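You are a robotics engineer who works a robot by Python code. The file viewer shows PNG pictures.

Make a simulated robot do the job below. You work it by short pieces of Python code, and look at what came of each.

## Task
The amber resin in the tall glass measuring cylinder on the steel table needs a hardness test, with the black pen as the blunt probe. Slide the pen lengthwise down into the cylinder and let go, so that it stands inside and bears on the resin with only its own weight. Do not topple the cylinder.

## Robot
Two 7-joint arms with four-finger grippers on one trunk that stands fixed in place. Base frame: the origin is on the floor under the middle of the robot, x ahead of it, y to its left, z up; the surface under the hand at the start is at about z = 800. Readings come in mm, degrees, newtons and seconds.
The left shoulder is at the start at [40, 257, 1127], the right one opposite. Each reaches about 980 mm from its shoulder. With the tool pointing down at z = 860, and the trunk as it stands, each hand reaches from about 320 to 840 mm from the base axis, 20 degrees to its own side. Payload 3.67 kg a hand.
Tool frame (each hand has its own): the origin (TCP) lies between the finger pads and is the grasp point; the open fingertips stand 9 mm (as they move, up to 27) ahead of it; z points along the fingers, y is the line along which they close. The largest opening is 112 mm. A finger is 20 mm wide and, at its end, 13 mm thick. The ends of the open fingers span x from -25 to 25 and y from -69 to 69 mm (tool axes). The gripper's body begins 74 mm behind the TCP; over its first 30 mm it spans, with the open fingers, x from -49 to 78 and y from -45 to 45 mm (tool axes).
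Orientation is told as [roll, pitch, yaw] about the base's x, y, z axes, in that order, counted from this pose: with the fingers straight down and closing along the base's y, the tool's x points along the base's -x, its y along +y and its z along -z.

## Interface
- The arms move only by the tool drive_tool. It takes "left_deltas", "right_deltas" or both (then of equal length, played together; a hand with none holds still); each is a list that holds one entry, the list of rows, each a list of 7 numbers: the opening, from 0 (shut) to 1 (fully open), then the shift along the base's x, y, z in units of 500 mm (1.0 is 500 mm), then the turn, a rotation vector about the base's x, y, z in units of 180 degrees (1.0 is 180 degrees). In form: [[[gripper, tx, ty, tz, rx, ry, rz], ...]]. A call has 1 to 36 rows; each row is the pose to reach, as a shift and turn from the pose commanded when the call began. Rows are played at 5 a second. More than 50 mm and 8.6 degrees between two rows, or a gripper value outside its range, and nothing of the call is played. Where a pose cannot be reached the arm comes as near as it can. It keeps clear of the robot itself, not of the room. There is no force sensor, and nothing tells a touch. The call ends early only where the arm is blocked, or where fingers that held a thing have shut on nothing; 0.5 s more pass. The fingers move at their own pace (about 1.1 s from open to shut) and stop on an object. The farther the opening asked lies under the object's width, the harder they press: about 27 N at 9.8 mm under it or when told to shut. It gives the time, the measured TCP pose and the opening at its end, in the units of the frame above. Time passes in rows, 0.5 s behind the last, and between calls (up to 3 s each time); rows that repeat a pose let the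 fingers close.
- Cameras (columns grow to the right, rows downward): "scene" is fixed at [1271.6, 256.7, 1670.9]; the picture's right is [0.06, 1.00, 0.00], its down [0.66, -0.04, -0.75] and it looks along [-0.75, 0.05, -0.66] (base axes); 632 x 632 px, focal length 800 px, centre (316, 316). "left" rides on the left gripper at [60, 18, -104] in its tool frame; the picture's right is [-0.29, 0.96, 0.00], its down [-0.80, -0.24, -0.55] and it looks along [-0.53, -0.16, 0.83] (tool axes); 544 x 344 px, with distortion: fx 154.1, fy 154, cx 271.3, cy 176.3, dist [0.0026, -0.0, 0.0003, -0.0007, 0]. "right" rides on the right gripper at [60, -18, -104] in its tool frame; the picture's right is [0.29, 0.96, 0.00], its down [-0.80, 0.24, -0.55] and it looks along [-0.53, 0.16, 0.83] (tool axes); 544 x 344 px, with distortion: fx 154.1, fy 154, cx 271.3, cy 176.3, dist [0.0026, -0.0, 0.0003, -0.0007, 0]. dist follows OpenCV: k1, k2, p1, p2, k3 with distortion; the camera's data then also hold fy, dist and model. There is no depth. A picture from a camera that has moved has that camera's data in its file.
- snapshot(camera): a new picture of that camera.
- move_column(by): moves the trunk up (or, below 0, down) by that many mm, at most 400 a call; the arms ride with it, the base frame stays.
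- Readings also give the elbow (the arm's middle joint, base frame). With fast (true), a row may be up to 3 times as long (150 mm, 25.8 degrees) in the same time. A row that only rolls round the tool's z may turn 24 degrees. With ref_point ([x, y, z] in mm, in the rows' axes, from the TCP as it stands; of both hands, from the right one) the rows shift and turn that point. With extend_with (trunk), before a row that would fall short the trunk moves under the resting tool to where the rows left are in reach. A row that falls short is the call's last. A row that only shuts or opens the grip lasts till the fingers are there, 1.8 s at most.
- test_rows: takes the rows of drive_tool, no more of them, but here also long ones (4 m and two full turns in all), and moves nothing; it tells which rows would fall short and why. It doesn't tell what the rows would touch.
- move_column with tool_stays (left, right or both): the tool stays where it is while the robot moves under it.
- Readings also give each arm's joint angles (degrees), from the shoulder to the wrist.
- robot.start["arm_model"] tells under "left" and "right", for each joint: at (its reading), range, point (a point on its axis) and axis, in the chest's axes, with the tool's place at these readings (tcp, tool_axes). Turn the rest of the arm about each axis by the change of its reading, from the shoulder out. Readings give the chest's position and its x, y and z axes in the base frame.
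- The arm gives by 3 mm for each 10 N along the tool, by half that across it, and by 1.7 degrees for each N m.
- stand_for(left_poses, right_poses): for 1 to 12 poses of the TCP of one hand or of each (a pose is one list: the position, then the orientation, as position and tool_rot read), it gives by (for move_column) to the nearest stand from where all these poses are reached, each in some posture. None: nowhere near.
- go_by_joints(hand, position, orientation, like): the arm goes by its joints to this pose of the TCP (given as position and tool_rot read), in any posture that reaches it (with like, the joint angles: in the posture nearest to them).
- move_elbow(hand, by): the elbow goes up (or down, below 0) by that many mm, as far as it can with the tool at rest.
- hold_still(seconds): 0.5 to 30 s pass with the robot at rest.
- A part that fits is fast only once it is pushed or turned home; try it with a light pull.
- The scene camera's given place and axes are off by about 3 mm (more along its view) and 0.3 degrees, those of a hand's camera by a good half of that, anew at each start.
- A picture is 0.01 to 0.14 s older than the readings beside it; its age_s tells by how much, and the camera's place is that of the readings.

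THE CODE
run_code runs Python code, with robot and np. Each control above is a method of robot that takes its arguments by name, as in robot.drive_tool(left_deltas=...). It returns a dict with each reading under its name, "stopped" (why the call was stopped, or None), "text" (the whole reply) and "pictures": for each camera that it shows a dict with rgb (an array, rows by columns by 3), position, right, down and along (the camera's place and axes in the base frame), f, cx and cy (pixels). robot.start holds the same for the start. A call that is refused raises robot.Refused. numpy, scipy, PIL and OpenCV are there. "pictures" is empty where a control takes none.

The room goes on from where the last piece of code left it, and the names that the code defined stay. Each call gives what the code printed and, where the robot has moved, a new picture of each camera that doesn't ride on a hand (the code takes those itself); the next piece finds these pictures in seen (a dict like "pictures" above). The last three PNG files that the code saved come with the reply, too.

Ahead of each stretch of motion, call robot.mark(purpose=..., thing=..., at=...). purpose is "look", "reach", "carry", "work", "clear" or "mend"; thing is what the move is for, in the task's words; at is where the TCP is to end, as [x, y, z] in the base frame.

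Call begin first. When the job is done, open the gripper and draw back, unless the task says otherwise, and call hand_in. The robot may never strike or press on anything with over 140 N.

Request:
begin()

```text
The code runs in /workdir/runs/start0.
t: 0.0
left_position: [411.7, 569.1, 1285.6]
left_tool_rot: [0.1, 0.1, 0.0]
left_grip_width: 112.1
left_joint angles: [6.3, 124.1, 15.0, 80.7, 122.9, -113.7, 0.6]
left_elbow: [47.5, 544.8, 1332.7]
right_position: [424.6, 66.4, 1291.8]
right_tool_rot: [0.0, 0.1, -0.1]
right_grip_width: 111.6
right_joint angles: [124.1, 8.9, -74.5, 76.4, -59.1, 115.1, -100.7]
right_elbow: [325.8, -280.1, 1332.0]
trunk travel left (down, up): [-247.0, 267.0]
chest position: [4.6, 2.1, 1125.2]
chest axes: [[1.0, -0.0002, -0.0036], [0.0002, 1.0, -0.0023], [0.0036, 0.0023, 1.0]]
at 0 s; pictures: scene
```

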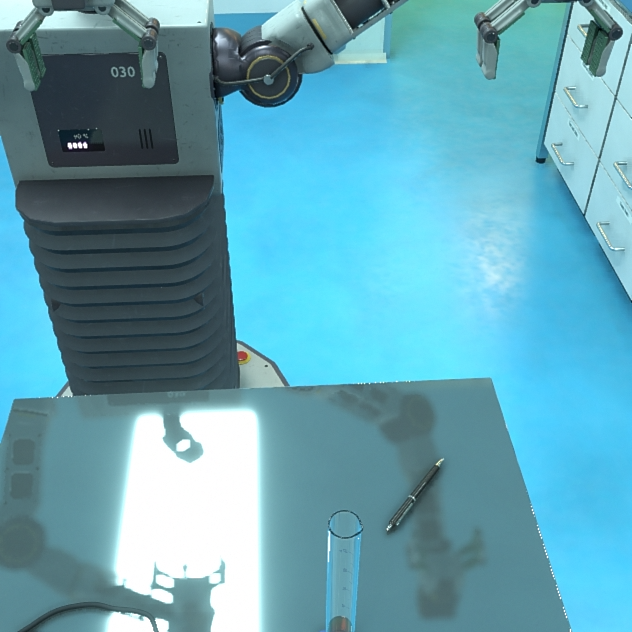

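```python
from PIL import Image
import json
print({k:v for k,v in robot.start.items() if k not in('pictures','text')})
P={}
for c in ['scene','left','right']:
    r=robot.snapshot(camera=c)
    p=r['pictures'][c]; P[c]=p
    print(c,{k:v for k,v in p.items() if k!='rgb'})
    im=Image.fromarray(p['rgb'])
    if c=='scene': im=im.crop((280,420,492,632)).resize((1060,1060),Image.BICUBIC)
    else: im=im.resize((1360,860),Image.BICUBIC)
    im.save(c+'.png')
```

```text
{'stopped': None, 't': 0.0, 'left_position': [411.7, 569.1, 1285.6], 'left_tool_rot': [0.1, 0.1, 0.0], 'left_grip_width': 112.1, 'left_joint angles': [6.3, 124.1, 15.0, 80.7, 122.9, -113.7, 0.6], 'left_elbow': [47.5, 544.8, 1332.7], 'right_position': [424.6, 66.4, 1291.8], 'right_tool_rot': [0.0, 0.1, -0.1], 'right_grip_width': 111.6, 'right_joint angles': [124.1, 8.9, -74.5, 76.4, -59.1, 115.1, -100.7], 'right_elbow': [325.8, -280.1, 1332.0], 'trunk travel left (down, up)': [-247.0, 267.0], 'chest position': [4.6, 2.1, 1125.2], 'chest axes': [[1.0, -0.0002, -0.0036], [0.0002, 1.0, -0.0023], [0.0036, 0.0023, 1.0]], 'arm_model': {'left': {'at': [6.29, 124.08, 15.02, 80.71, 122.91, -113.73, 0.56], 'range': [[-66.0, 170.0], [-23.0, 147.0], [-147.0, 147.0], [2.0, 144.0], [-164.0, 164.0], [-115.0, 115.0], [-172.0, 172.0]], 'point': [[36.0, 178.4, 1.5], [36.0, 253.9, 1.6], [29.3, 341.1, 60.5], [43.9, 539.8, 208.4], [153.7, 565.6, 276.7], [401.7, 562.8, 387.6], [402.1, 563.0, 332.6]], 'axis': [[0.0, -1.0, -0.0023], [0.9936, -0.0003, 0.1131], [0.0634, -0.827, -0.5587], [0.3479, 0.543, -0.7643], [-0.9129, 0.0105, -0.4081], [-0.0098, -0.9999, -0.0039], [-0.0062, -0.0038, 1.0]], 'slides': [False, False, False, False, False, False, False], 'tcp': [403.1, 563.6, 166.1], 'tool_axes': [[-1.0, 0.0001, -0.0062], [0.0, 1.0,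 0.0038], [0.0062, 0.0038, -1.0]]}, 'right': {'at': [124.07, 8.93, -74.53, 76.38, -59.13, 115.13, -100.75], 'range': [[-66.0, 170.0], [-23.0, 147.0], [-147.0, 147.0], [2.0, 144.0], [-164.0, 164.0], [-115.0, 115.0], [-172.0, 172.0]], 'point': [[36.0, -183.7, 0.6], [36.0, -259.2, 0.4], [122.0, -275.7, 59.1], [322.0, -283.4, 205.8], [369.1, -182.1, 275.8], [414.3, 59.1, 392.4], [414.7, 59.3, 337.4]], 'axis': [[0.0, -1.0, -0.0023], [0.5632, 0.0019, -0.8263], [0.8163, -0.1565, 0.556], [-0.577, -0.2653, 0.7725], [0.1663, 0.8878, 0.4291], [-0.9824, 0.1867, -0.0054], [0.0063, 0.0038, -1.0]], 'slides': [False, False, False, False, False, False, False], 'tcp': [415.7, 60.0, 170.9], 'tool_axes': [[-1.0, 0.0002, -0.0063], [0.0001, 1.0, 0.0038], [0.0063, 0.0038, -1.0]]}}}
scene {'position': array([1271.6,  256.7, 1670.9]), 'right': array([0.0637, 0.998 , 0.    ]), 'down': array([ 0.6574, -0.042 , -0.7524]), 'along': array([-0.7509,  0.0479, -0.6587]), 'f': 799.8, 'cx': 316.0, 'cy': 316.0, 'age_s': 0.055}
left {'position': array([ 352.9,  587.6, 1389.1]), 'right': array([ 2.883e-01,  9.575e-01, -1.000e-04]), 'down': array([ 0.7974, -0.2401,  0.5538]), 'along': array([ 0.5302, -0.1598, -0.8327]), 'f': 154.1, 'cx': 271.3, 'cy': 176.3, 'fy': 154.0, 'dist': array([ 0.0026, -0.    ,  0.0003, -0.0007,  0.    ]), 'model': 'radial', 'age_s': 0.02}
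right {'position': array([ 365.3,   47.7, 1396.3]), 'right': array([-0.2886,  0.9574, -0.002 ]), 'down': array([0.7979, 0.2416, 0.5523]), 'along': array([ 0.5292,  0.1578, -0.8337]), 'f': 154.1, 'cx': 271.3, 'cy': 176.3, 'fy': 154.0, 'dist': array([ 0.0026, -0.    ,  0.0003, -0.0007,  0.    ]), 'model': 'radial', 'age_s': 0.034}
at 0 s; pictures: scene.png, left.png, right.png
```

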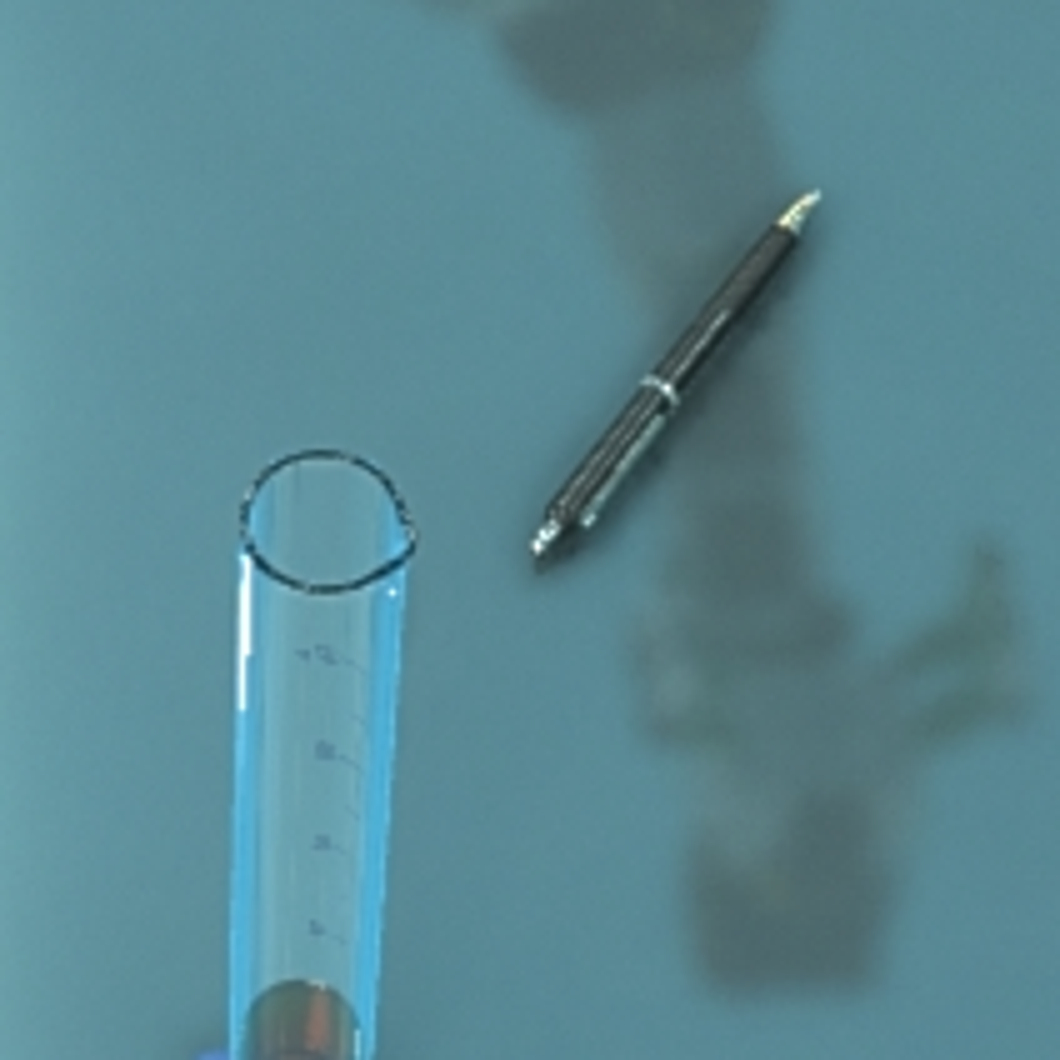

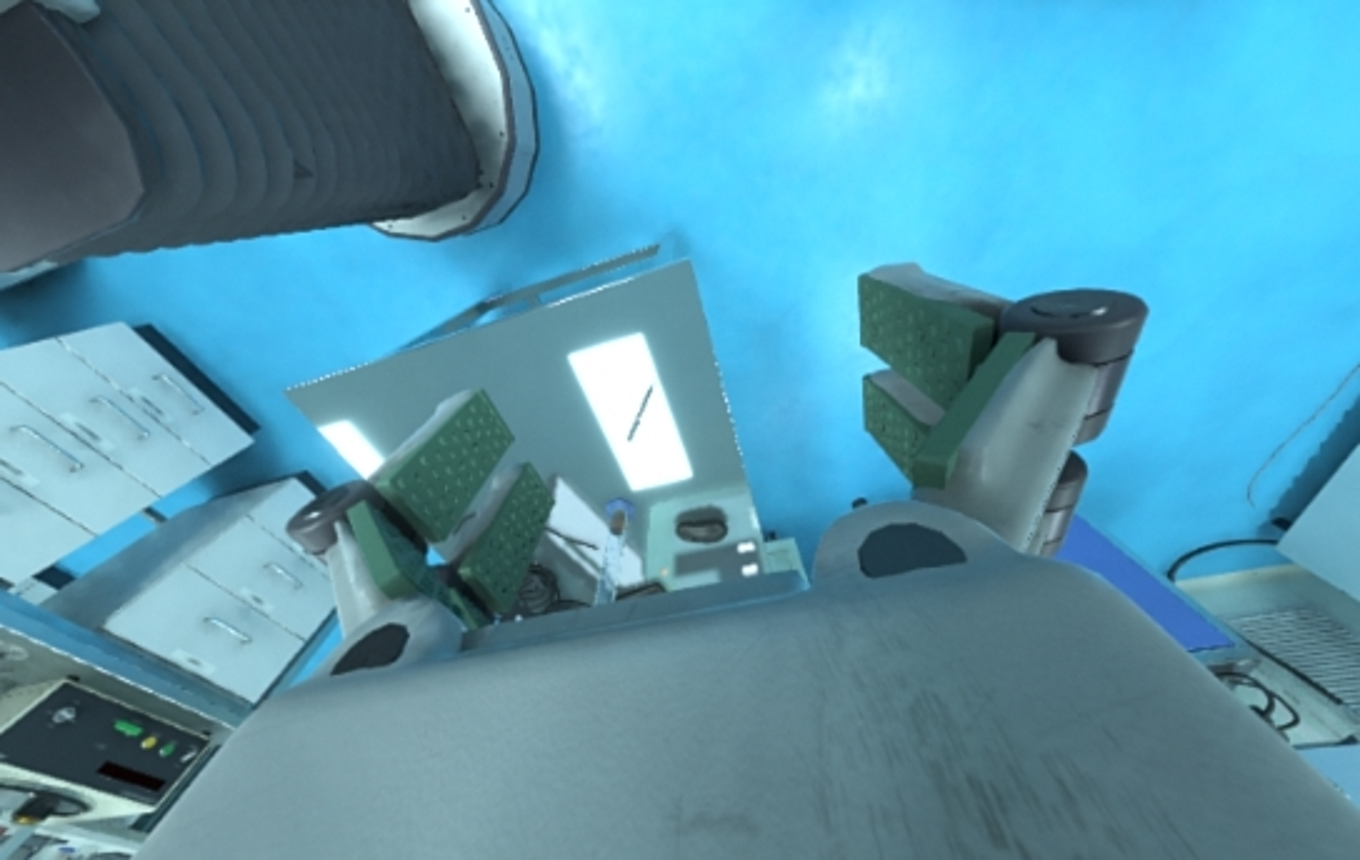

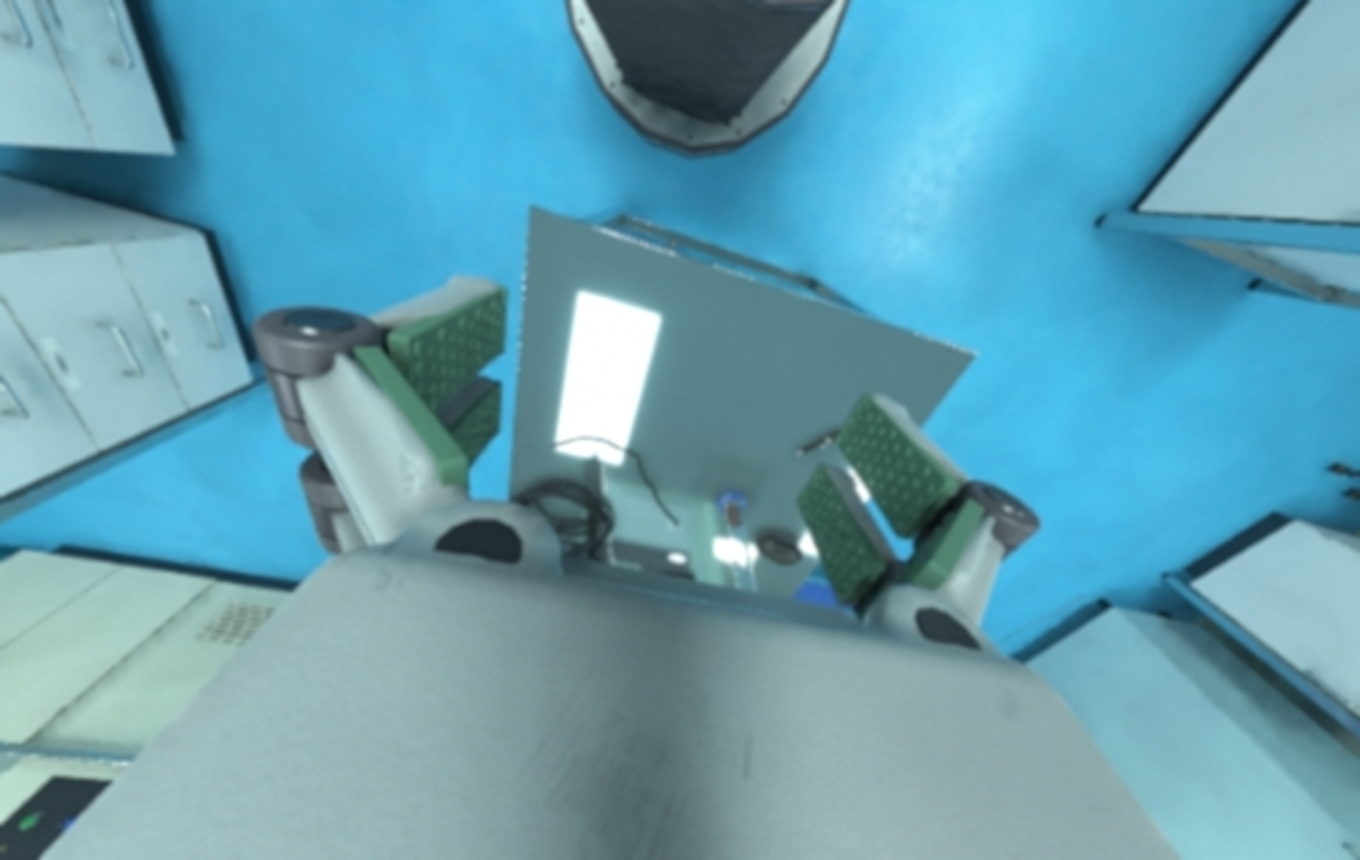

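```python
import cv2
from scipy.spatial.transform import Rotation as Rot
def ray(p,u,v):
    if 'dist' in p:
        K=np.array([[p['f'],0,p['cx']],[0,p['fy'],p['cy']],[0,0,1]])
        x,y=cv2.undistortPoints(np.array([[[u,v]]],float),K,np.array(p['dist']))[0,0]
    else: x,y=(u-p['cx'])/p['f'],(v-p['cy'])/p['f']
    d=p['right']*x+p['down']*y+p['along']
    return np.array(p['position']),d/np.linalg.norm(d)
def onz(p,u,v,z):
    o,d=ray(p,u,v); return o+d*(z-o[2])/d[2]
def proj(p,X):
    d=np.array(X,float)-p['position']
    x,y=d@p['right']/(d@p['along']),d@p['down']/(d@p['along'])
    if 'dist' in p:
        k1,k2,p1,p2,k3=p['dist'];r2=x*x+y*y
        x,y=x*(1+k1*r2)+2*p1*x*y+p2*(r2+2*x*x),y*(1+k1*r2)+p1*(r2+2*y*y)+2*p2*x*y
    return np.array([p['cx']+p['f']*x,p['cy']+p.get('fy',p['f'])*y])
def tri(rs):
    A=np.zeros((3,3));b=np.zeros(3)
    for o,d in rs:
        M=np.eye(3)-np.outer(d,d);A+=M;b+=M@o
    X=np.linalg.solve(A,b)
    return X,[np.linalg.norm(np.cross(X-o,d)) for o,d in rs]
def crop(p,box,s,name):
    im=Image.fromarray(p['rgb']).crop(box); im=im.resize((im.width*s,im.height*s),Image.BICUBIC); im.save(name)
crop(P['left'],(200,130,320,250),9,'a.png')
crop(P['right'],(250,140,370,260),9,'b.png')
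```

```text
at 0 s; pictures: a.png, b.png
```

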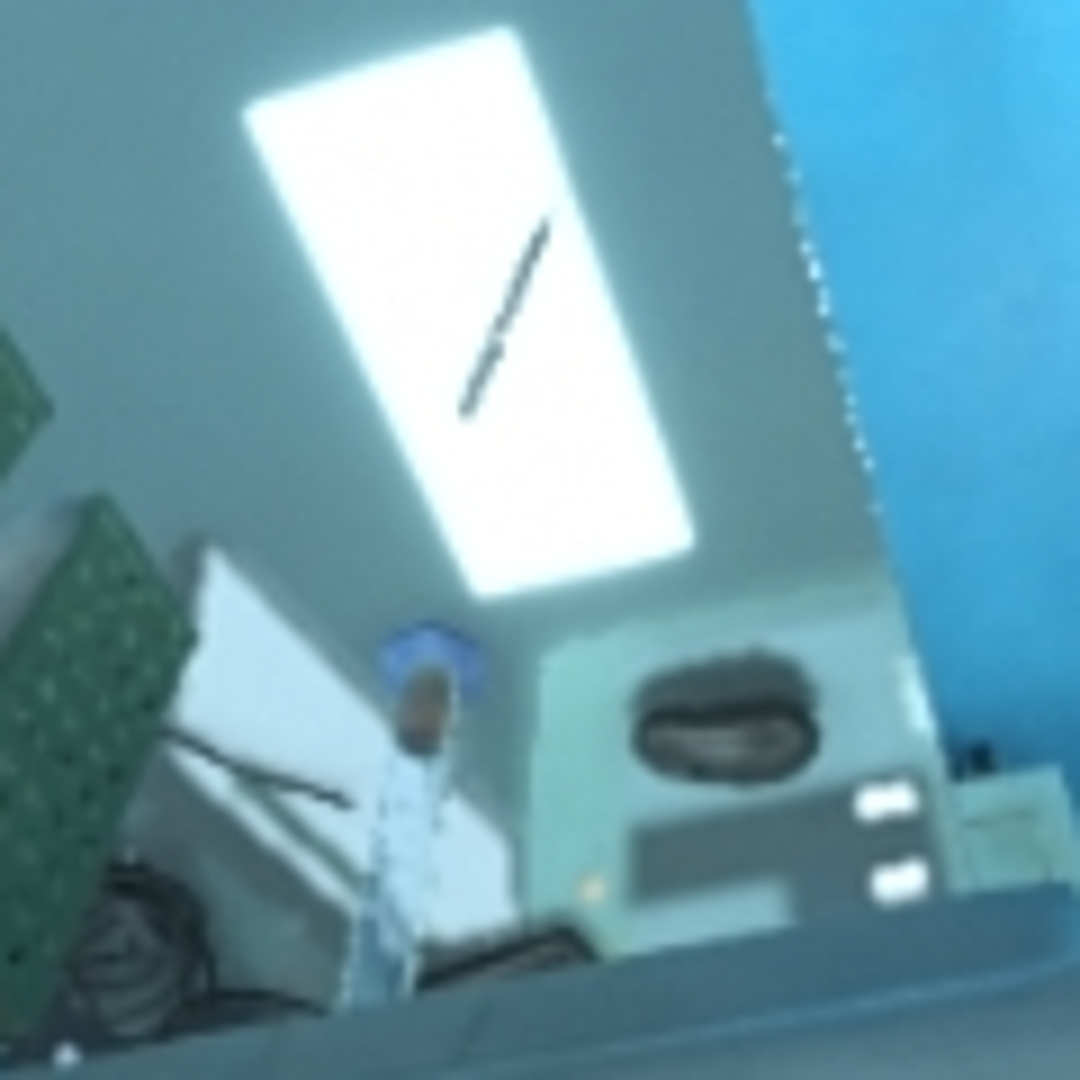

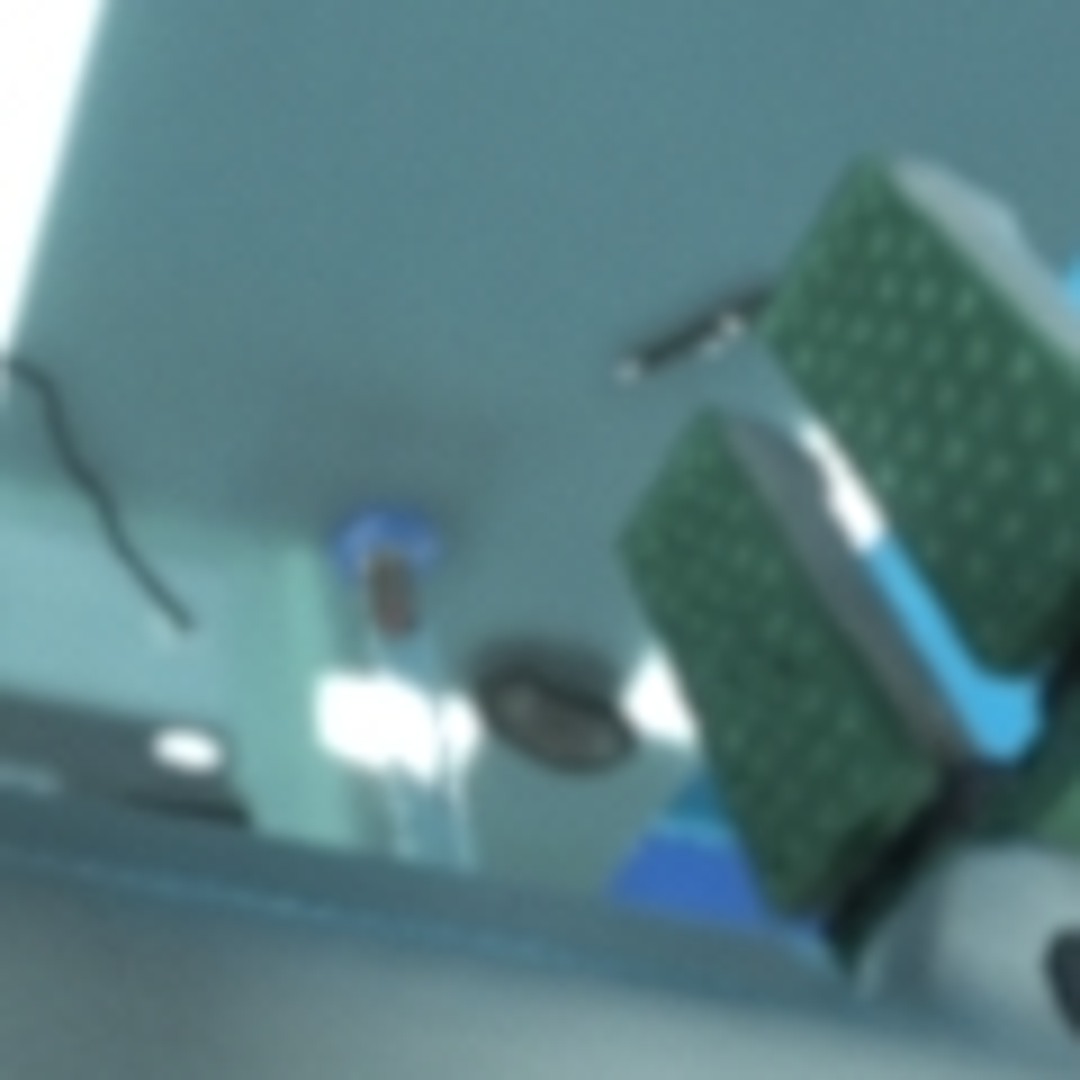

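```python
S,L,R=P['scene'],P['left'],P['right']
s=lambda u,v:ray(S,280+u/5,420+v/5)
l=lambda u,v:ray(L,200+u/9,130+v/9)
r_=lambda u,v:ray(R,250+u/9,140+v/9)
print('corner',tri([ray(S,492,378),ray(L,690/2.5,260/2.5),ray(R,977/2.5,353/2.5)]))
print('corner2',tri([ray(S,14,399),ray(L,286/2.5,390/2.5),ray(R,531/2.5,206/2.5)]))
print('ring',tri([s(659,390),l(497,342),r_(730,322)]))
print('button',tri([s(540,545),r_(627,370)]))
print('black end',tri([s(557,518),l(464,417)]))
print('black tip',tri([s(787,228),l(549,220)]))
print('base',tri([l(432,665),r_(386,545)]))
print('resin top',tri([l(422,735),r_(395,615),s(303,1025)]))
for z in (800,806):
  print([onz(S,280+u/5,420+v/5,z).round(1) for u,v in[(818,191),(659,390),(535,553)]])
for z in (950,1000,1020,1050):
  print(z,[onz(S,280+u/5,420+v/5,z).round(1) for u,v in[(325,522),(243,522),(407,522),(325,453),(325,591)]])
```

```text
corner (array([441.19755808, 576.50026998, 799.38472651]), [np.float64(2.507636731071242), np.float64(1.634303240292545), np.float64(3.091233167461413)])
corner2 (array([ 440.84075062, -133.15353508,  800.158973  ]), [np.float64(4.3259777991263135), np.float64(4.0993253659889675), np.float64(2.628127354445299)])
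ring (array([657.40776221, 420.54119559, 810.06701626]), [np.float64(1.3191728172132098), np.float64(2.679026187300414), np.float64(2.173418051899032)])
button (array([699.04661173, 383.56588662, 807.87938848]), [np.float64(0.2895215077872685), np.float64(0.2895215077872504)])
black end (array([694.58404168, 390.09601194, 811.73729587]), [np.float64(1.6670360651375815), np.float64(1.667036065137559)])
black tip (array([605.58176384, 465.00165982, 808.78877967]), [np.float64(1.8964801533308475), np.float64(1.8964801533309927)])
base (array([854.66456821, 310.17058613, 802.8570714 ]), [np.float64(0.9643160208803139), np.float64(0.964316020880455)])
resin top (array([851.64740358, 310.16501574, 860.7196982 ]), [np.float64(3.2247247768432863), np.float64(2.770554691047364), np.float64(2.1757179558984907)])
[array([586. , 476.1, 800. ]), array([648.6, 422.4, 800. ]), array([695.9, 383.4, 800. ])]
[array([590.7, 474.6, 806. ]), array([652.9, 421.2, 806. ]), array([699.9, 382.6, 806. ])]
950 [array([784.7, 318.4, 950. ]), array([783.6, 301.1, 950. ]), array([785.8, 335.6, 950. ]), array([767.5, 320. , 950. ]), array([801.4, 316.9, 950. ])]
1000 [array([ 818.5,  314.1, 1000. ]), array([ 817.5,  298. , 1000. ]), array([ 819.5,  330.2, 1000. ]), array([ 802.4,  315.6, 1000. ]), array([ 834. ,  312.7, 1000. ])]
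1020 [array([ 832. ,  312.4, 1020. ]), array([ 831. ,  296.8, 1020. ]), array([ 833.,  328., 1020.]), array([ 816.4,  313.8, 1020. ]), array([ 847.1,  311. , 1020. ])]
1050 [array([ 852.2,  309.8, 1050. ]), array([ 851.3,  295. , 1050. ]), array([ 853.2,  324.7, 1050. ]), array([ 837.4,  311.2, 1050. ]), array([ 866.6,  308.5, 1050. ])]
at 0 s; pictures: none, as the robot has not moved
```

```python
from scipy.spatial.transform import Slerp
R0=np.diag([-1.,1,-1])
def Rof(rpy): return Rot.from_euler('xyz',rpy,degrees=True).as_matrix()@R0
def rpy(Rm): return Rot.from_matrix(Rm@R0.T).as_euler('xyz',degrees=True)
def Rz(a): return Rot.from_euler('z',a,degrees=True).as_matrix()
def Ry(a): return Rot.from_euler('y',a,degrees=True).as_matrix()
def ori(psi,tilt,roll): # heading psi, tilt up from straight down, roll = yaw before tilt
    return Rz(psi)@Ry(-tilt)@Rz(roll)@R0
cur_p=np.array(robot.start['left_position']);cur_R=Rof(robot.start['left_tool_rot'])
def rows(path,p0=None,Rm0=None):
    p0=cur_p if p0 is None else p0; Rm0=cur_R if Rm0 is None else Rm0
    return [[[float(g),*((np.array(p)-p0)/500).tolist(),*(Rot.from_matrix(Rm@Rm0.T).as_rotvec()/np.pi).tolist()] for g,p,Rm in path]]
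g0=np.array([617,453,829.])
for psi,rl in [(0,-180),(-20,-180),(-35,-180),(15,-180),(-35,180),(-35,0)]:
    path=[(.35,g0+[0,0,70],ori(0,0,-40)),(.35,g0,ori(0,0,-40)),(.35,g0+[0,0,70],ori(0,0,-40))]
    e=np.array([853-22*np.cos(np.radians(psi)),310-22*np.sin(np.radians(psi)),1185])
    for t in np.linspace(0,1,11)[1:]:
        path.append((.35,(g0+[0,0,70])*(1-t)+e*t,ori(psi,90*t,(-40-psi)*(1-t)+rl*t)))
    path.append((.35,e-[0,0,105],path[-1][2]))
    r=robot.test_rows(left_deltas=rows(path)); print(psi,rl,r['text'],'\n')
print(r.keys())
```

```text
0 -180 every row is in reach 

-20 -180 left hand would fall short: row 12 (row 12: joint 1, 2 at its end (1 is at the shoulder); short by 28.0 mm and 234.0 degrees; another posture of the arm reaches the last pose; with extend_with the robot looks for a place from which the rows are in reach) 

-35 -180 left hand would fall short: row 11, 12 (row 11: joint 1, 7 at its end (1 is at the shoulder); short by 19.0 mm and 12.0 degrees; another posture of the arm reaches the last pose; with extend_with the robot looks for a place from which the rows are in reach) 

15 -180 every row is in reach 

-35 180 left hand would fall short: row 12, 13, 14 (row 12: joint 1, 5 at its end (1 is at the shoulder); short by 6.0 mm and 4.0 degrees; another posture of the arm reaches the last pose; with extend_with the robot looks for a place from which the rows are in reach) 

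-35 0 left hand would fall short: row 12, 13, 14 (row 12: joint 1, 5 at its end (1 is at the shoulder); short by 8.0 mm and 2.0 degrees; another posture of the arm reaches the last pose; with extend_with the robot looks for a place from which the rows are in reach) 

dict_keys(['stopped', 'text', 'left hand would fall short', 'pictures'])
at 0 s; pictures: scene
```

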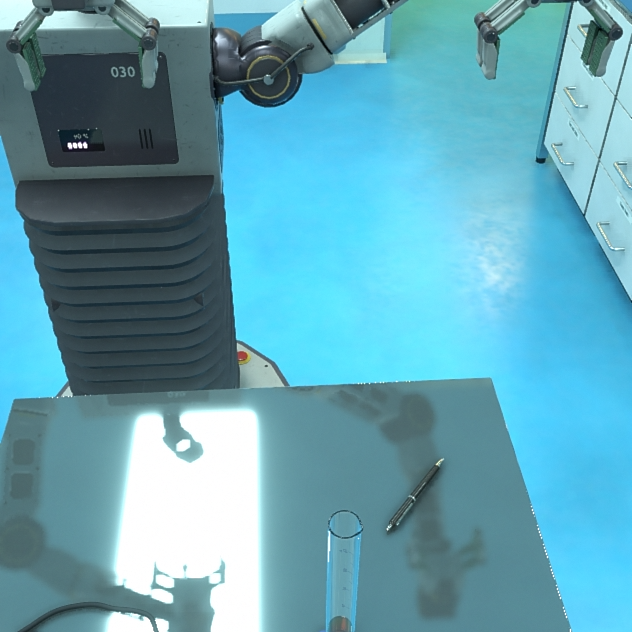

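```python
M=robot.start['arm_model']['left']
CA=np.array(robot.start['chest axes']).T; CP=np.array(robot.start['chest position'])
def fk(q):
    Rm=np.eye(3);t=np.zeros(3);pts=[];axs=[]
    for i in range(7):
        a=np.array(M['axis'][i]);a/=np.linalg.norm(a);p=np.array(M['point'][i])
        pts.append(CA@(Rm@p+t)+CP);axs.append(CA@Rm@a)
        Ri=Rot.from_rotvec(a*np.radians(q[i]-M['at'][i])).as_matrix()
        t=Rm@(p-Ri@p)+t;Rm=Rm@Ri
    return CA@(Rm@np.array(M['tcp'])+t)+CP,CA@Rm@np.array(M['tool_axes']).T,pts,axs
def ik(q,p,Rm):
    q=np.array(q,float)
    for _ in range(200):
        x,Rc,pts,axs=fk(q)
        e=np.r_[(p-x)/300,Rot.from_matrix(Rm@Rc.T).as_rotvec()]
        if np.linalg.norm(e)<1e-4:break
        J=np.array([np.r_[np.cross(a,x-pp)/300,a] for a,pp in zip(axs,pts)]).T
        dq=J.T@np.linalg.solve(J@J.T+1e-4*np.eye(6),e);dq*=min(1,.05/np.abs(dq).max())
        q+=np.degrees(dq)
    return q
for psi,rl in [(0,-180),(10,-180),(20,-180),(30,-180),(0,0)]:
    path=[(.35,g0+[0,0,70],ori(0,0,-40)),(.35,g0,ori(0,0,-40)),(.35,g0+[0,0,70],ori(0,0,-40))]
    e=np.array([853-22*np.cos(np.radians(psi)),310-22*np.sin(np.radians(psi)),1185])
    for t in np.linspace(0,1,25)[1:]:
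        path.append((.35,(g0+[0,0,70])*(1-t)+e*t,ori(psi,90*t,(-40-psi)*(1-t)+rl*t)))
    path.append((.35,e-[0,0,105],path[-1][2]))
    r=robot.test_rows(left_deltas=rows(path)); print(psi,rl,r['text'])
    q=M['at']
    for i,(g,p,Rm) in enumerate(path):
        q=ik(q,p,Rm)
        if i%5==1 or i==len(path)-1: print(i,q.round(0),fk(q)[2][3].round(0))
```

```text
0 -180 every row is in reach
1 [-58. 132.  28.  81. 121. -60. -27.] [ 265.  506. 1235.]
6 [-45. 128.  31.  89. 112. -58. -43.] [ 221.  523. 1270.]
11 [-40. 126.  32.  95.  98. -45. -60.] [ 205.  529. 1278.]
16 [-38. 129.  31.  98.  77. -32. -67.] [ 206.  518. 1295.]
21 [-42. 132.  35.  97.  38. -28. -61.] [ 225.  506. 1294.]
26 [-50. 136.  42.  91.   4. -34. -61.] [ 261.  484. 1280.]
27 [-62. 135.  45.  91. -10. -40. -52.] [ 284.  490. 1229.]
10 -180 every row is in reach
1 [-58. 132.  28.  81. 121. -60. -27.] [ 265.  506. 1235.]
6 [-44. 130.  30.  89. 111. -58. -39.] [ 225.  516. 1277.]
11 [-39. 131.  29.  96.  95. -46. -50.] [ 214.  512. 1297.]
16 [-36. 136.  27.  99.  71. -37. -53.] [ 219.  489. 1323.]
21 [-38. 142.  28.  97.  39. -37. -49.] [ 239.  460. 1334.]
26 [-43. 150.  28.  90.  15. -44. -51.] [ 273.  416. 1338.]
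27 [-53. 150.  28.  91.   5. -51. -43.] [ 307.  419. 1290.]
20 -180 every row is in reach
1 [-58. 132.  28.  81. 121. -60. -27.] [ 265.  506. 1235.]
6 [-44. 132.  29.  90. 110. -59. -36.] [ 231.  508. 1283.]
11 [-39. 136.  28.  95.  93. -49. -43.] [ 226.  491. 1313.]
16 [-36. 143.  25.  98.  71. -42. -45.] [ 234.  455. 1344.]
21 [-37. 153.  23.  95.  47. -43. -44.] [ 255.  406. 1363.]
26 [-41. 164.  20.  88.  31. -50. -48.] [ 285.  342. 1365.]
27 [-51. 164.  19.  88.  23. -57. -39.] [ 324.  340. 1319.]
30 -180 left hand would fall short: row 28 (row 28: joint 1, 2 at its end (1 is at the shoulder); short by 59.0 mm and 0.0 degrees; another posture of the arm reaches the last pose; with extend_with the robot looks for a place from which the rows are in reach)
1 [-58. 132.  28.  81. 121. -60. -27.] [ 265.  506. 1235.]
6 [-44. 134.  28.  89. 109. -60. -33.] [ 237.  500. 1289.]
11 [-39. 140.  27.  94.  93. -52. -38.] [ 239.  470. 1325.]
16 [-37. 150.  24.  95.  75. -49. -40.] [ 252.  420. 1356.]
21 [-38. 161.  21.  91.  58. -50. -43.] [ 272.  357. 1373.]
26 [-42. 174.  16.  82.  47. -55. -51.] [ 298.  286. 1366.]
27 [-51. 175.  15.  83.  40. -60. -41.] [ 334.  279. 1320.]
0 0 every row is in reach
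1 [-58. 132.  28.  81. 121. -60. -27.] [ 265.  506. 1235.]
6 [-43. 130.  27.  89. 115. -56. -14.] [ 223.  516. 1281.]
11 [-36. 131.  25.  95. 104. -40.   7.] [ 207.  511. 1304.]
16 [-32. 137.  21.  98.  82. -25.  41.] [ 207.  489. 1333.]
21 [-43. 131.  37.  97.  39. -29.  80.] [ 225.  509. 1289.]
26 [-59. 131.  56.  91.   6. -35. 106.] [ 264.  505. 1239.]
27 [-71. 130.  58.  91. -10. -39. 118.] [ 279.  508. 1190.]
at 0 s; pictures: scene
```

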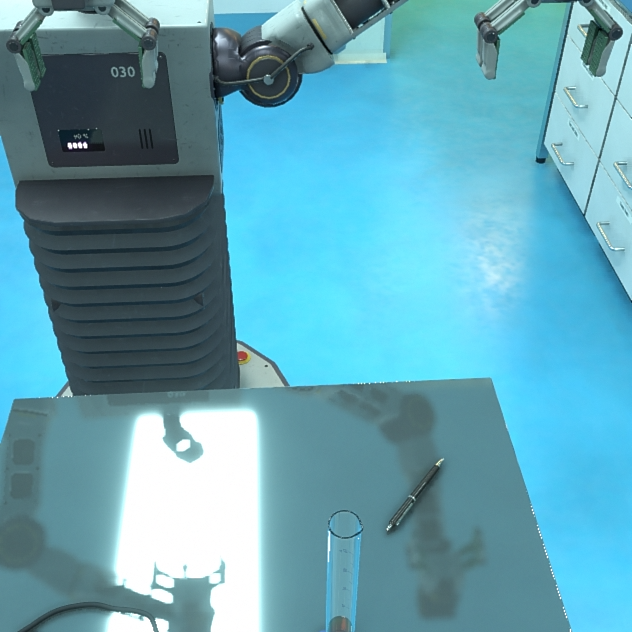

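```python
cur_g=1.0
def ease(n):
    v=np.minimum(1,np.minimum(np.arange(n)+.7,n-np.arange(n)-.4)/3.); return np.cumsum(v)/v.sum()
def line(p1,R1,g1,n,p0=None,Rm0=None,g0_=None):
    p0=cur_p if p0 is None else np.array(p0,float); Rm0=cur_R if Rm0 is None else Rm0; g0_=cur_g if g0_ is None else g0_
    sl=Slerp([0,1],Rot.from_matrix([Rm0,R1]))
    return [(g0_+(g1-g0_)*t,p0+(np.array(p1)-p0)*t,sl(min(t,1)).as_matrix()) for t in ease(n)]
def go(path):
    global cur_p,cur_R,cur_g,last
    last=robot.drive_tool(left_deltas=rows(path))
    cur_g,cur_p,cur_R=path[-1][0],np.array(path[-1][1],float),path[-1][2]
    print(last['text']); return last
def snap(c): return robot.snapshot(camera=c)['pictures'][c]
pre=[617,453,885]
robot.mark(purpose='reach',thing='black pen',at=pre)
go(line(pre,ori(0,0,-40),.33,15))
L1=snap('left');S1=snap('scene');R1=snap('right')
crop(L1,(100,40,440,300),4,'a.png');crop(S1,(340,360,520,560),5,'b.png')
```

```text
t: 4.1
left_position: [616.5, 452.2, 885.9]
left_tool_rot: [-0.2, -0.1, -39.9]
left_grip_width: 37.9
left_joint angles: [-49.2, 132.2, 25.5, 83.6, 122.7, -64.8, -26.9]
left_elbow: [248.1, 506.1, 1264.4]
right_position: [424.4, 66.5, 1292.2]
right_tool_rot: [-0.1, 0.1, -0.1]
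right_grip_width: 111.6
right_joint angles: [124.2, 8.8, -74.5, 76.3, -59.0, 115.3, -100.6]
right_elbow: [327.2, -281.6, 1333.3]
left joints allow a turn about the tool's z of: [150.0, -210.0]
trunk travel left (down, up): [-247.0, 267.0]
chest position: [5.0, 3.0, 1126.8]
chest axes: [[1.0, -0.0001, -0.0046], [0.0, 1.0, -0.002], [0.0046, 0.002, 1.0]]
at 4 s; pictures: scene, a.png, b.png
```

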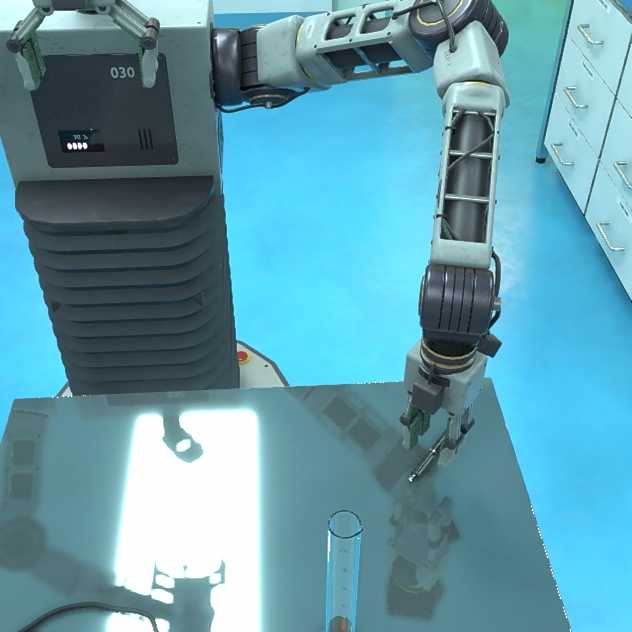

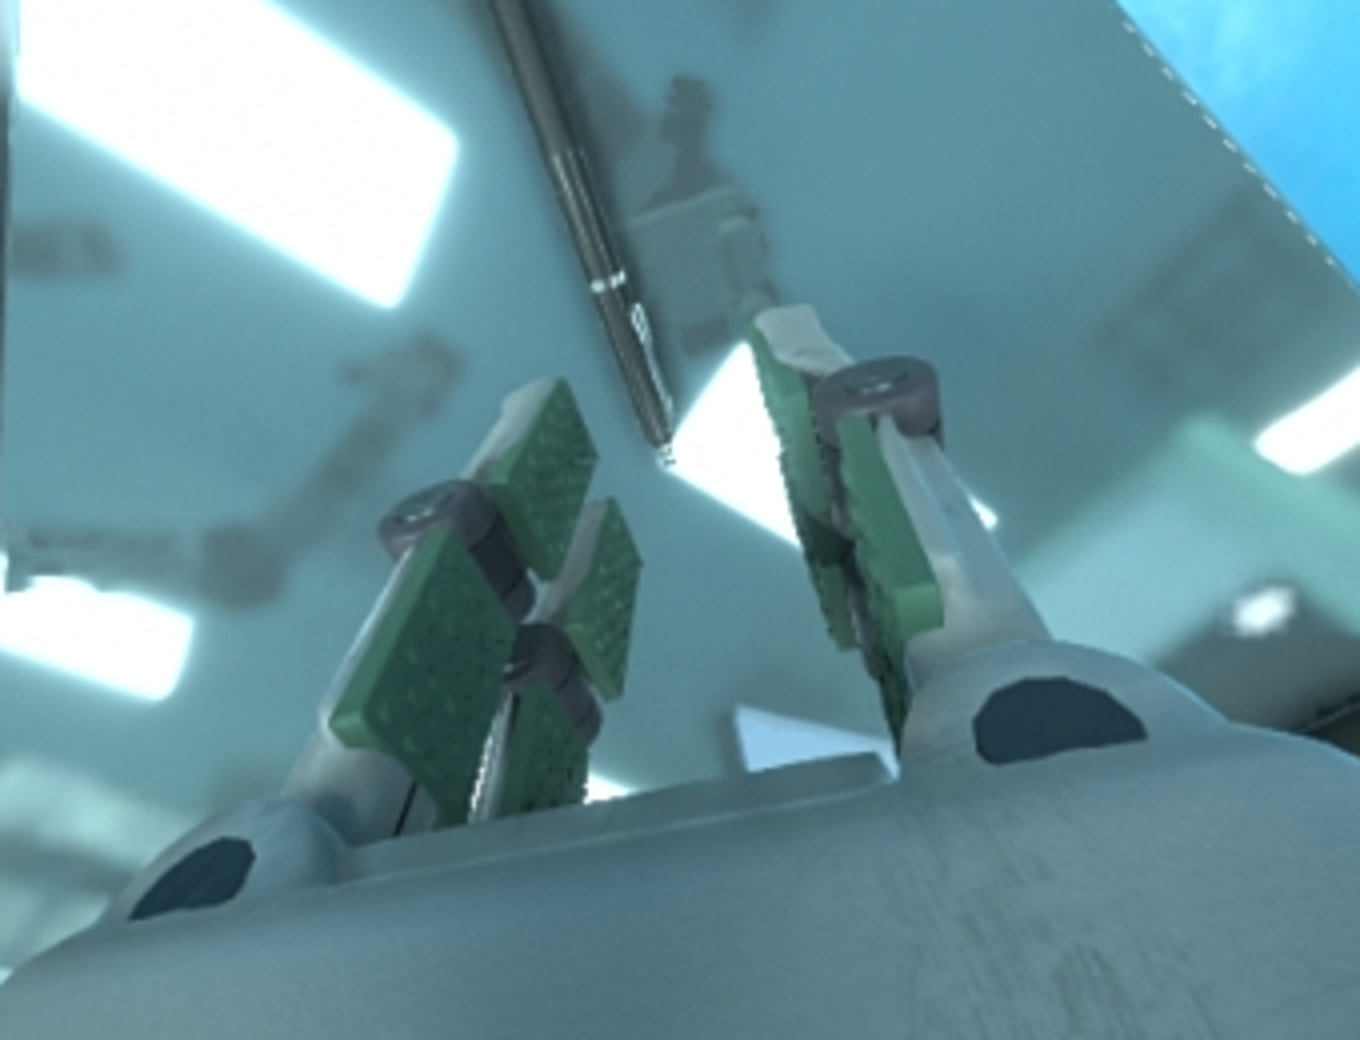

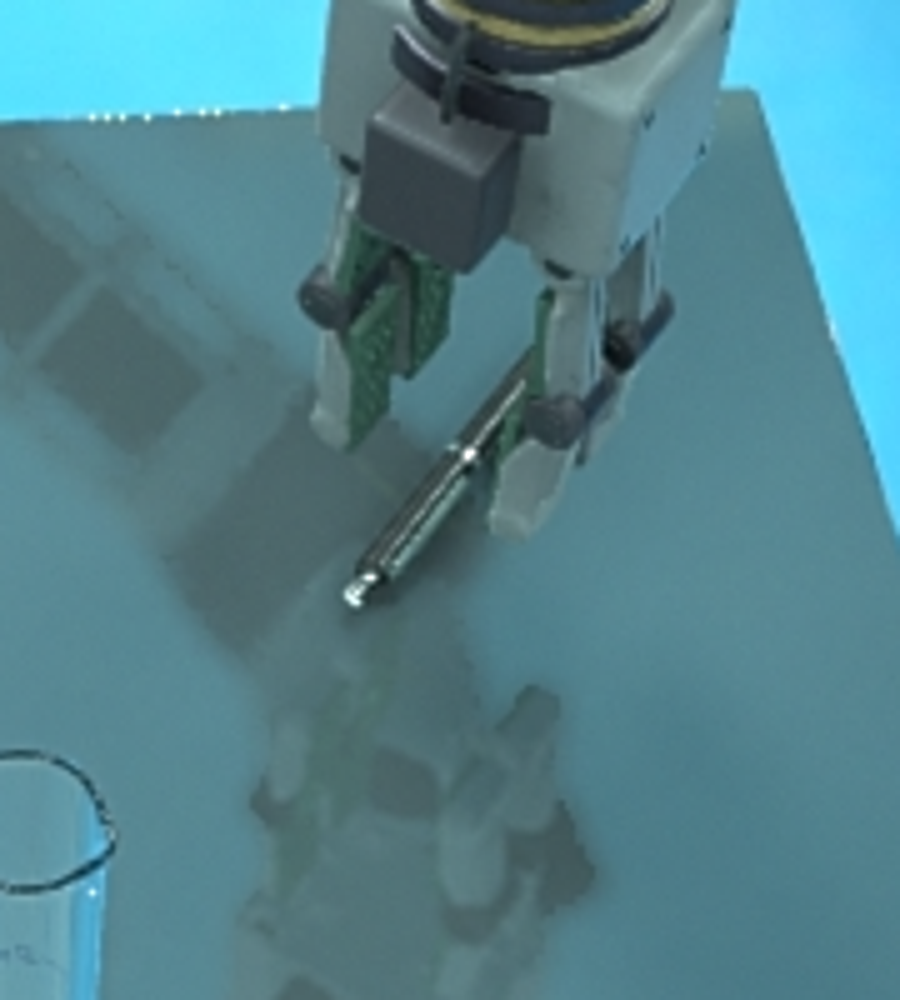

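```python
L2=snap('left');S2=snap('scene')
crop(L2,(0,0,544,344),2,'a.png');crop(L2,(170,0,330,180),6,'b.png');crop(S2,(340,360,520,560),5,'c.png')
l1=lambda u,v:ray(L1,100+u/4,40+v/4); s1=lambda u,v:ray(S1,340+u/5,360+v/5)
print('ring',tri([l1(608,283),s1(463,453)]))
print('button',tri([l1(668,463),s1(353,598)]))
for u,v in [(508,0),(608,283),(658,441),(670,467)]: print(onz(L1,100+u/4,40+v/4,806).round(1))
for u,v in [(520,375),(463,453),(371,574),(349,603)]: print(onz(S1,340+u/5,360+v/5,806).round(1))
print(L1['position'],L2['position'])
```

```text
ring (array([581.79168007, 462.61455221, 810.59371515]), [np.float64(2.222302963292906), np.float64(2.2223029632928912)])
button (array([625.73184383, 425.06077186, 807.5596696 ]), [np.float64(1.516392700112494), np.float64(1.5163927001125193)])
[534.7 503.5 806. ]
[582.9 463.6 806. ]
[619.9 430.6 806. ]
[628.2 424.9 806. ]
[550.1 482.7 806. ]
[576.7 461.9 806. ]
[616.  430.2 806. ]
[625.1 422.9 806. ]
[582.1 504.7 990.5] [582.1 504.7 990.5]
at 4 s; pictures: a.png, b.png, c.png
```

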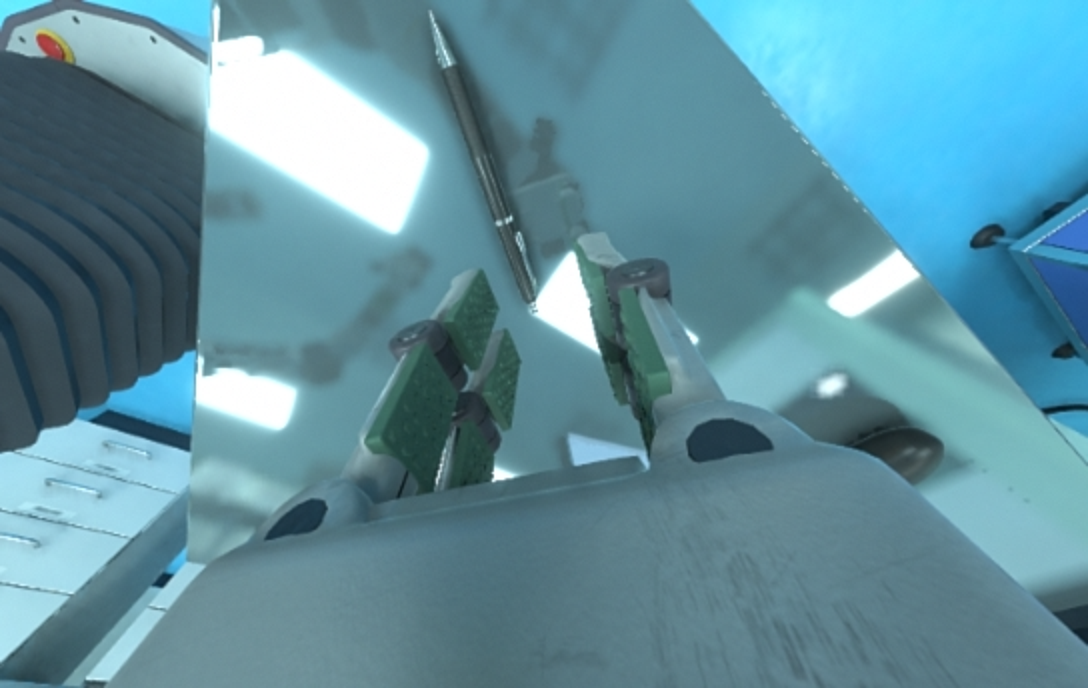

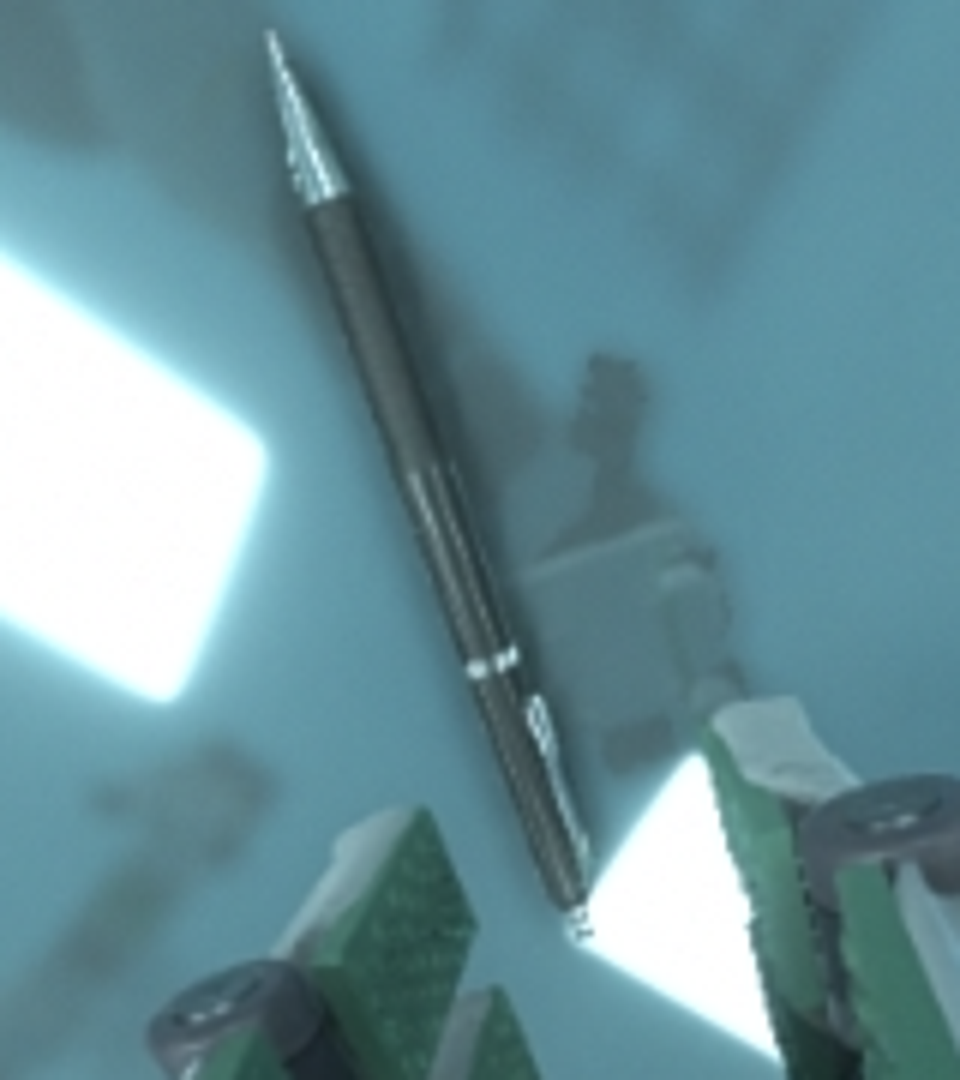

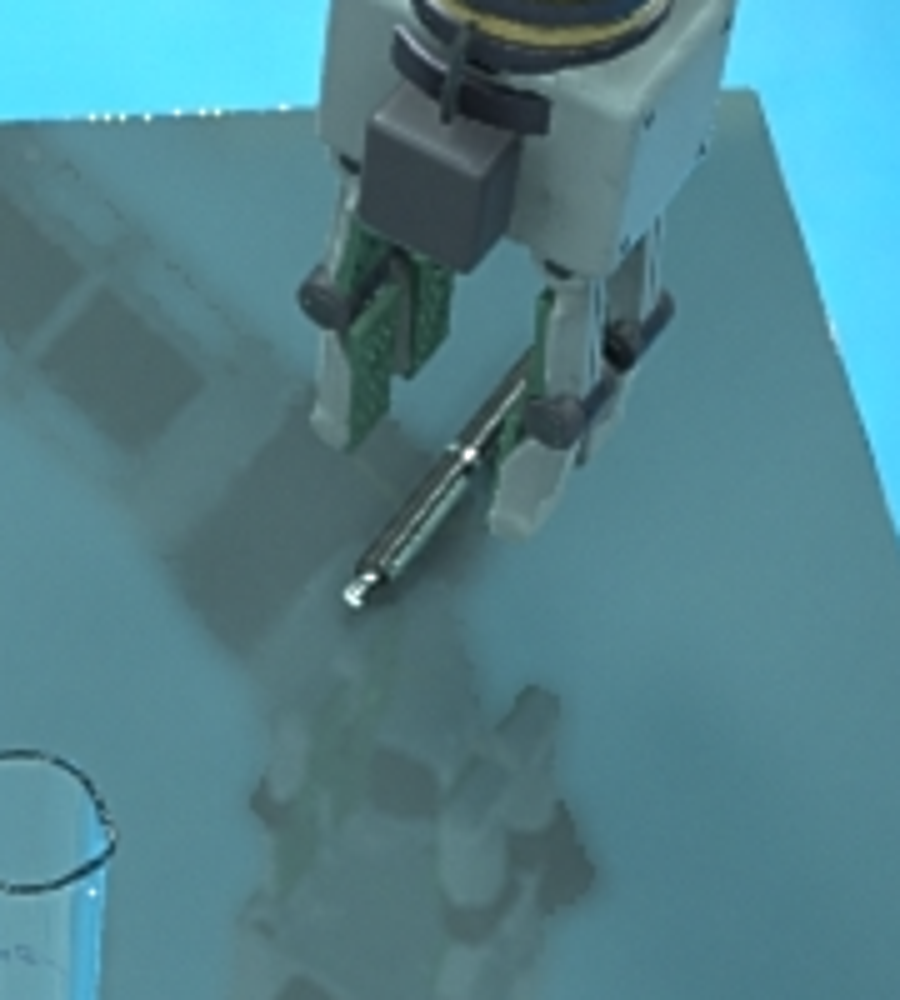

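```python
l2=lambda u,v:ray(L2,170+u/6,v/6)
pts=[onz(L2,170+u/6,v/6,805) for u,v in [(269,30),(328,198),(492,662),(567,905),(584,943),(305,207),(351,190),(465,670),(520,653)]]
for p in pts: print(p.round(1),np.linalg.norm(p-pts[0]).round(1))
d=pts[4]-pts[0];print(np.degrees(np.arctan2(d[1],d[0])),np.linalg.norm(pts[5]-pts[6]),np.linalg.norm(pts[7]-pts[8]))
Tp=np.array(last['left_position']);TR=Rof(last['left_tool_rot'])
def tool(o,d): return TR.T@(o-Tp),TR.T@d
for nm,(u,v),x in [('-y finger tip outer corner',(428,808),25),('inner',(477,925),5),('2nd',(497,988),-5),('+y',(700,728),25)]:
    o,dd=tool(*l2(u,v)); print(nm,'x-plane',(o+dd*(x-o[0])/dd[0]).round(1),'y-plane',(o+dd*(-19-o[1])/dd[1]).round(1))
X,e=tri([l1(642,562),s1(349,450)]);print(TR.T@(X-Tp),e)
for z in(20,24,27):
    print(z,[((proj(S1,Tp+TR@np.array([x,y,z]))-[340,360])*5).round() for x,y in[(-25,-19),(25,-19),(-25,19),(-25,32)]])
```

```text
[516.9 518.2 805. ] 0.0
[530.7 506.7 805. ] 17.9
[582.7 463.7 805. ] 85.4
[620.5 429.5 805. ] 136.3
[628.5 423.8 805. ] 146.1
[528.3 503.9 805. ] 18.2
[533.2 509.4 805. ] 18.5
[579.1 459.7 805. ] 85.4
[586.3 468.  805. ] 85.6
-40.205585984170206 7.396787262243347 10.936373147066298
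-y finger tip outer corner x-plane [ 25.  -19.9  28.1] y-plane [ 25.9 -19.   24.7]
inner x-plane [  5.  -20.2  29.1] y-plane [  6.7 -19.   24.9]
2nd x-plane [ -5.  -20.2  25.8] y-plane [ -2.9 -19.   21.6]
+y x-plane [25.  20.8 26.5] y-plane [  500.7   -19.  -1763.4]
[-23.76897578 -20.83410298  23.18631   ] [np.float64(2.2617628805779413), np.float64(2.261762880577781)]
20 [array([361., 454.]), array([459., 334.]), array([490., 524.]), array([536., 549.])]
24 [array([359., 464.]), array([457., 344.]), array([489., 534.]), array([534., 558.])]
27 [array([359., 471.]), array([456., 351.]), array([487., 541.]), array([533., 566.])]
at 4 s; pictures: none, as the robot has not moved
```

```python
g0=np.array([542.5,496.5,828.5])
path=[(.33,g0+[0,0,26],ori(0,0,-40.2)),(.33,g0,ori(0,0,-40.2)),(.33,g0+[0,0,70],ori(0,0,-40.2))]
e=np.array([831,310,1185.])
for t in np.linspace(0,1,25)[1:]:
    path.append((.33,(g0+[0,0,70])*(1-t)+e*t,ori(5,90*t,-45.2*(1-t)-180*t)))
path.append((.33,e-[0,0,105],path[-1][2]))
r=robot.test_rows(left_deltas=rows(path)); print(r['text'])
if 'every row' in r['text']:
    pre=g0+[0,0,26]
    robot.mark(purpose='reach',thing='black pen',at=pre.tolist())
    go(line(pre,ori(0,0,-40.2),.28,6))
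    L3=snap('left');S3=snap('scene')
    crop(L3,(190,40,350,220),6,'b.png');crop(S3,(370,330,530,510),6,'c.png')
```

```text
every row is in reach
t: 5.8
left_position: [541.5, 494.8, 856.3]
left_tool_rot: [-0.3, -0.1, -39.9]
left_grip_width: 31.0
left_joint angles: [-38.3, 120.9, 15.0, 95.6, 114.1, -62.2, -25.9]
left_elbow: [180.4, 551.5, 1253.8]
right_position: [424.7, 66.3, 1292.1]
right_tool_rot: [-0.1, 0.1, -0.1]
right_grip_width: 111.6
right_joint angles: [124.1, 8.9, -74.5, 76.3, -59.0, 115.2, -100.6]
right_elbow: [327.9, -278.8, 1329.8]
left joints allow a turn about the tool's z of: [150.0, -210.0]
trunk travel left (down, up): [-247.0, 267.0]
chest position: [4.8, 3.1, 1126.9]
chest axes: [[1.0, 0.0, -0.0044], [0.0, 1.0, -0.002], [0.0044, 0.002, 1.0]]
at 6 s; pictures: scene, b.png, c.png
```

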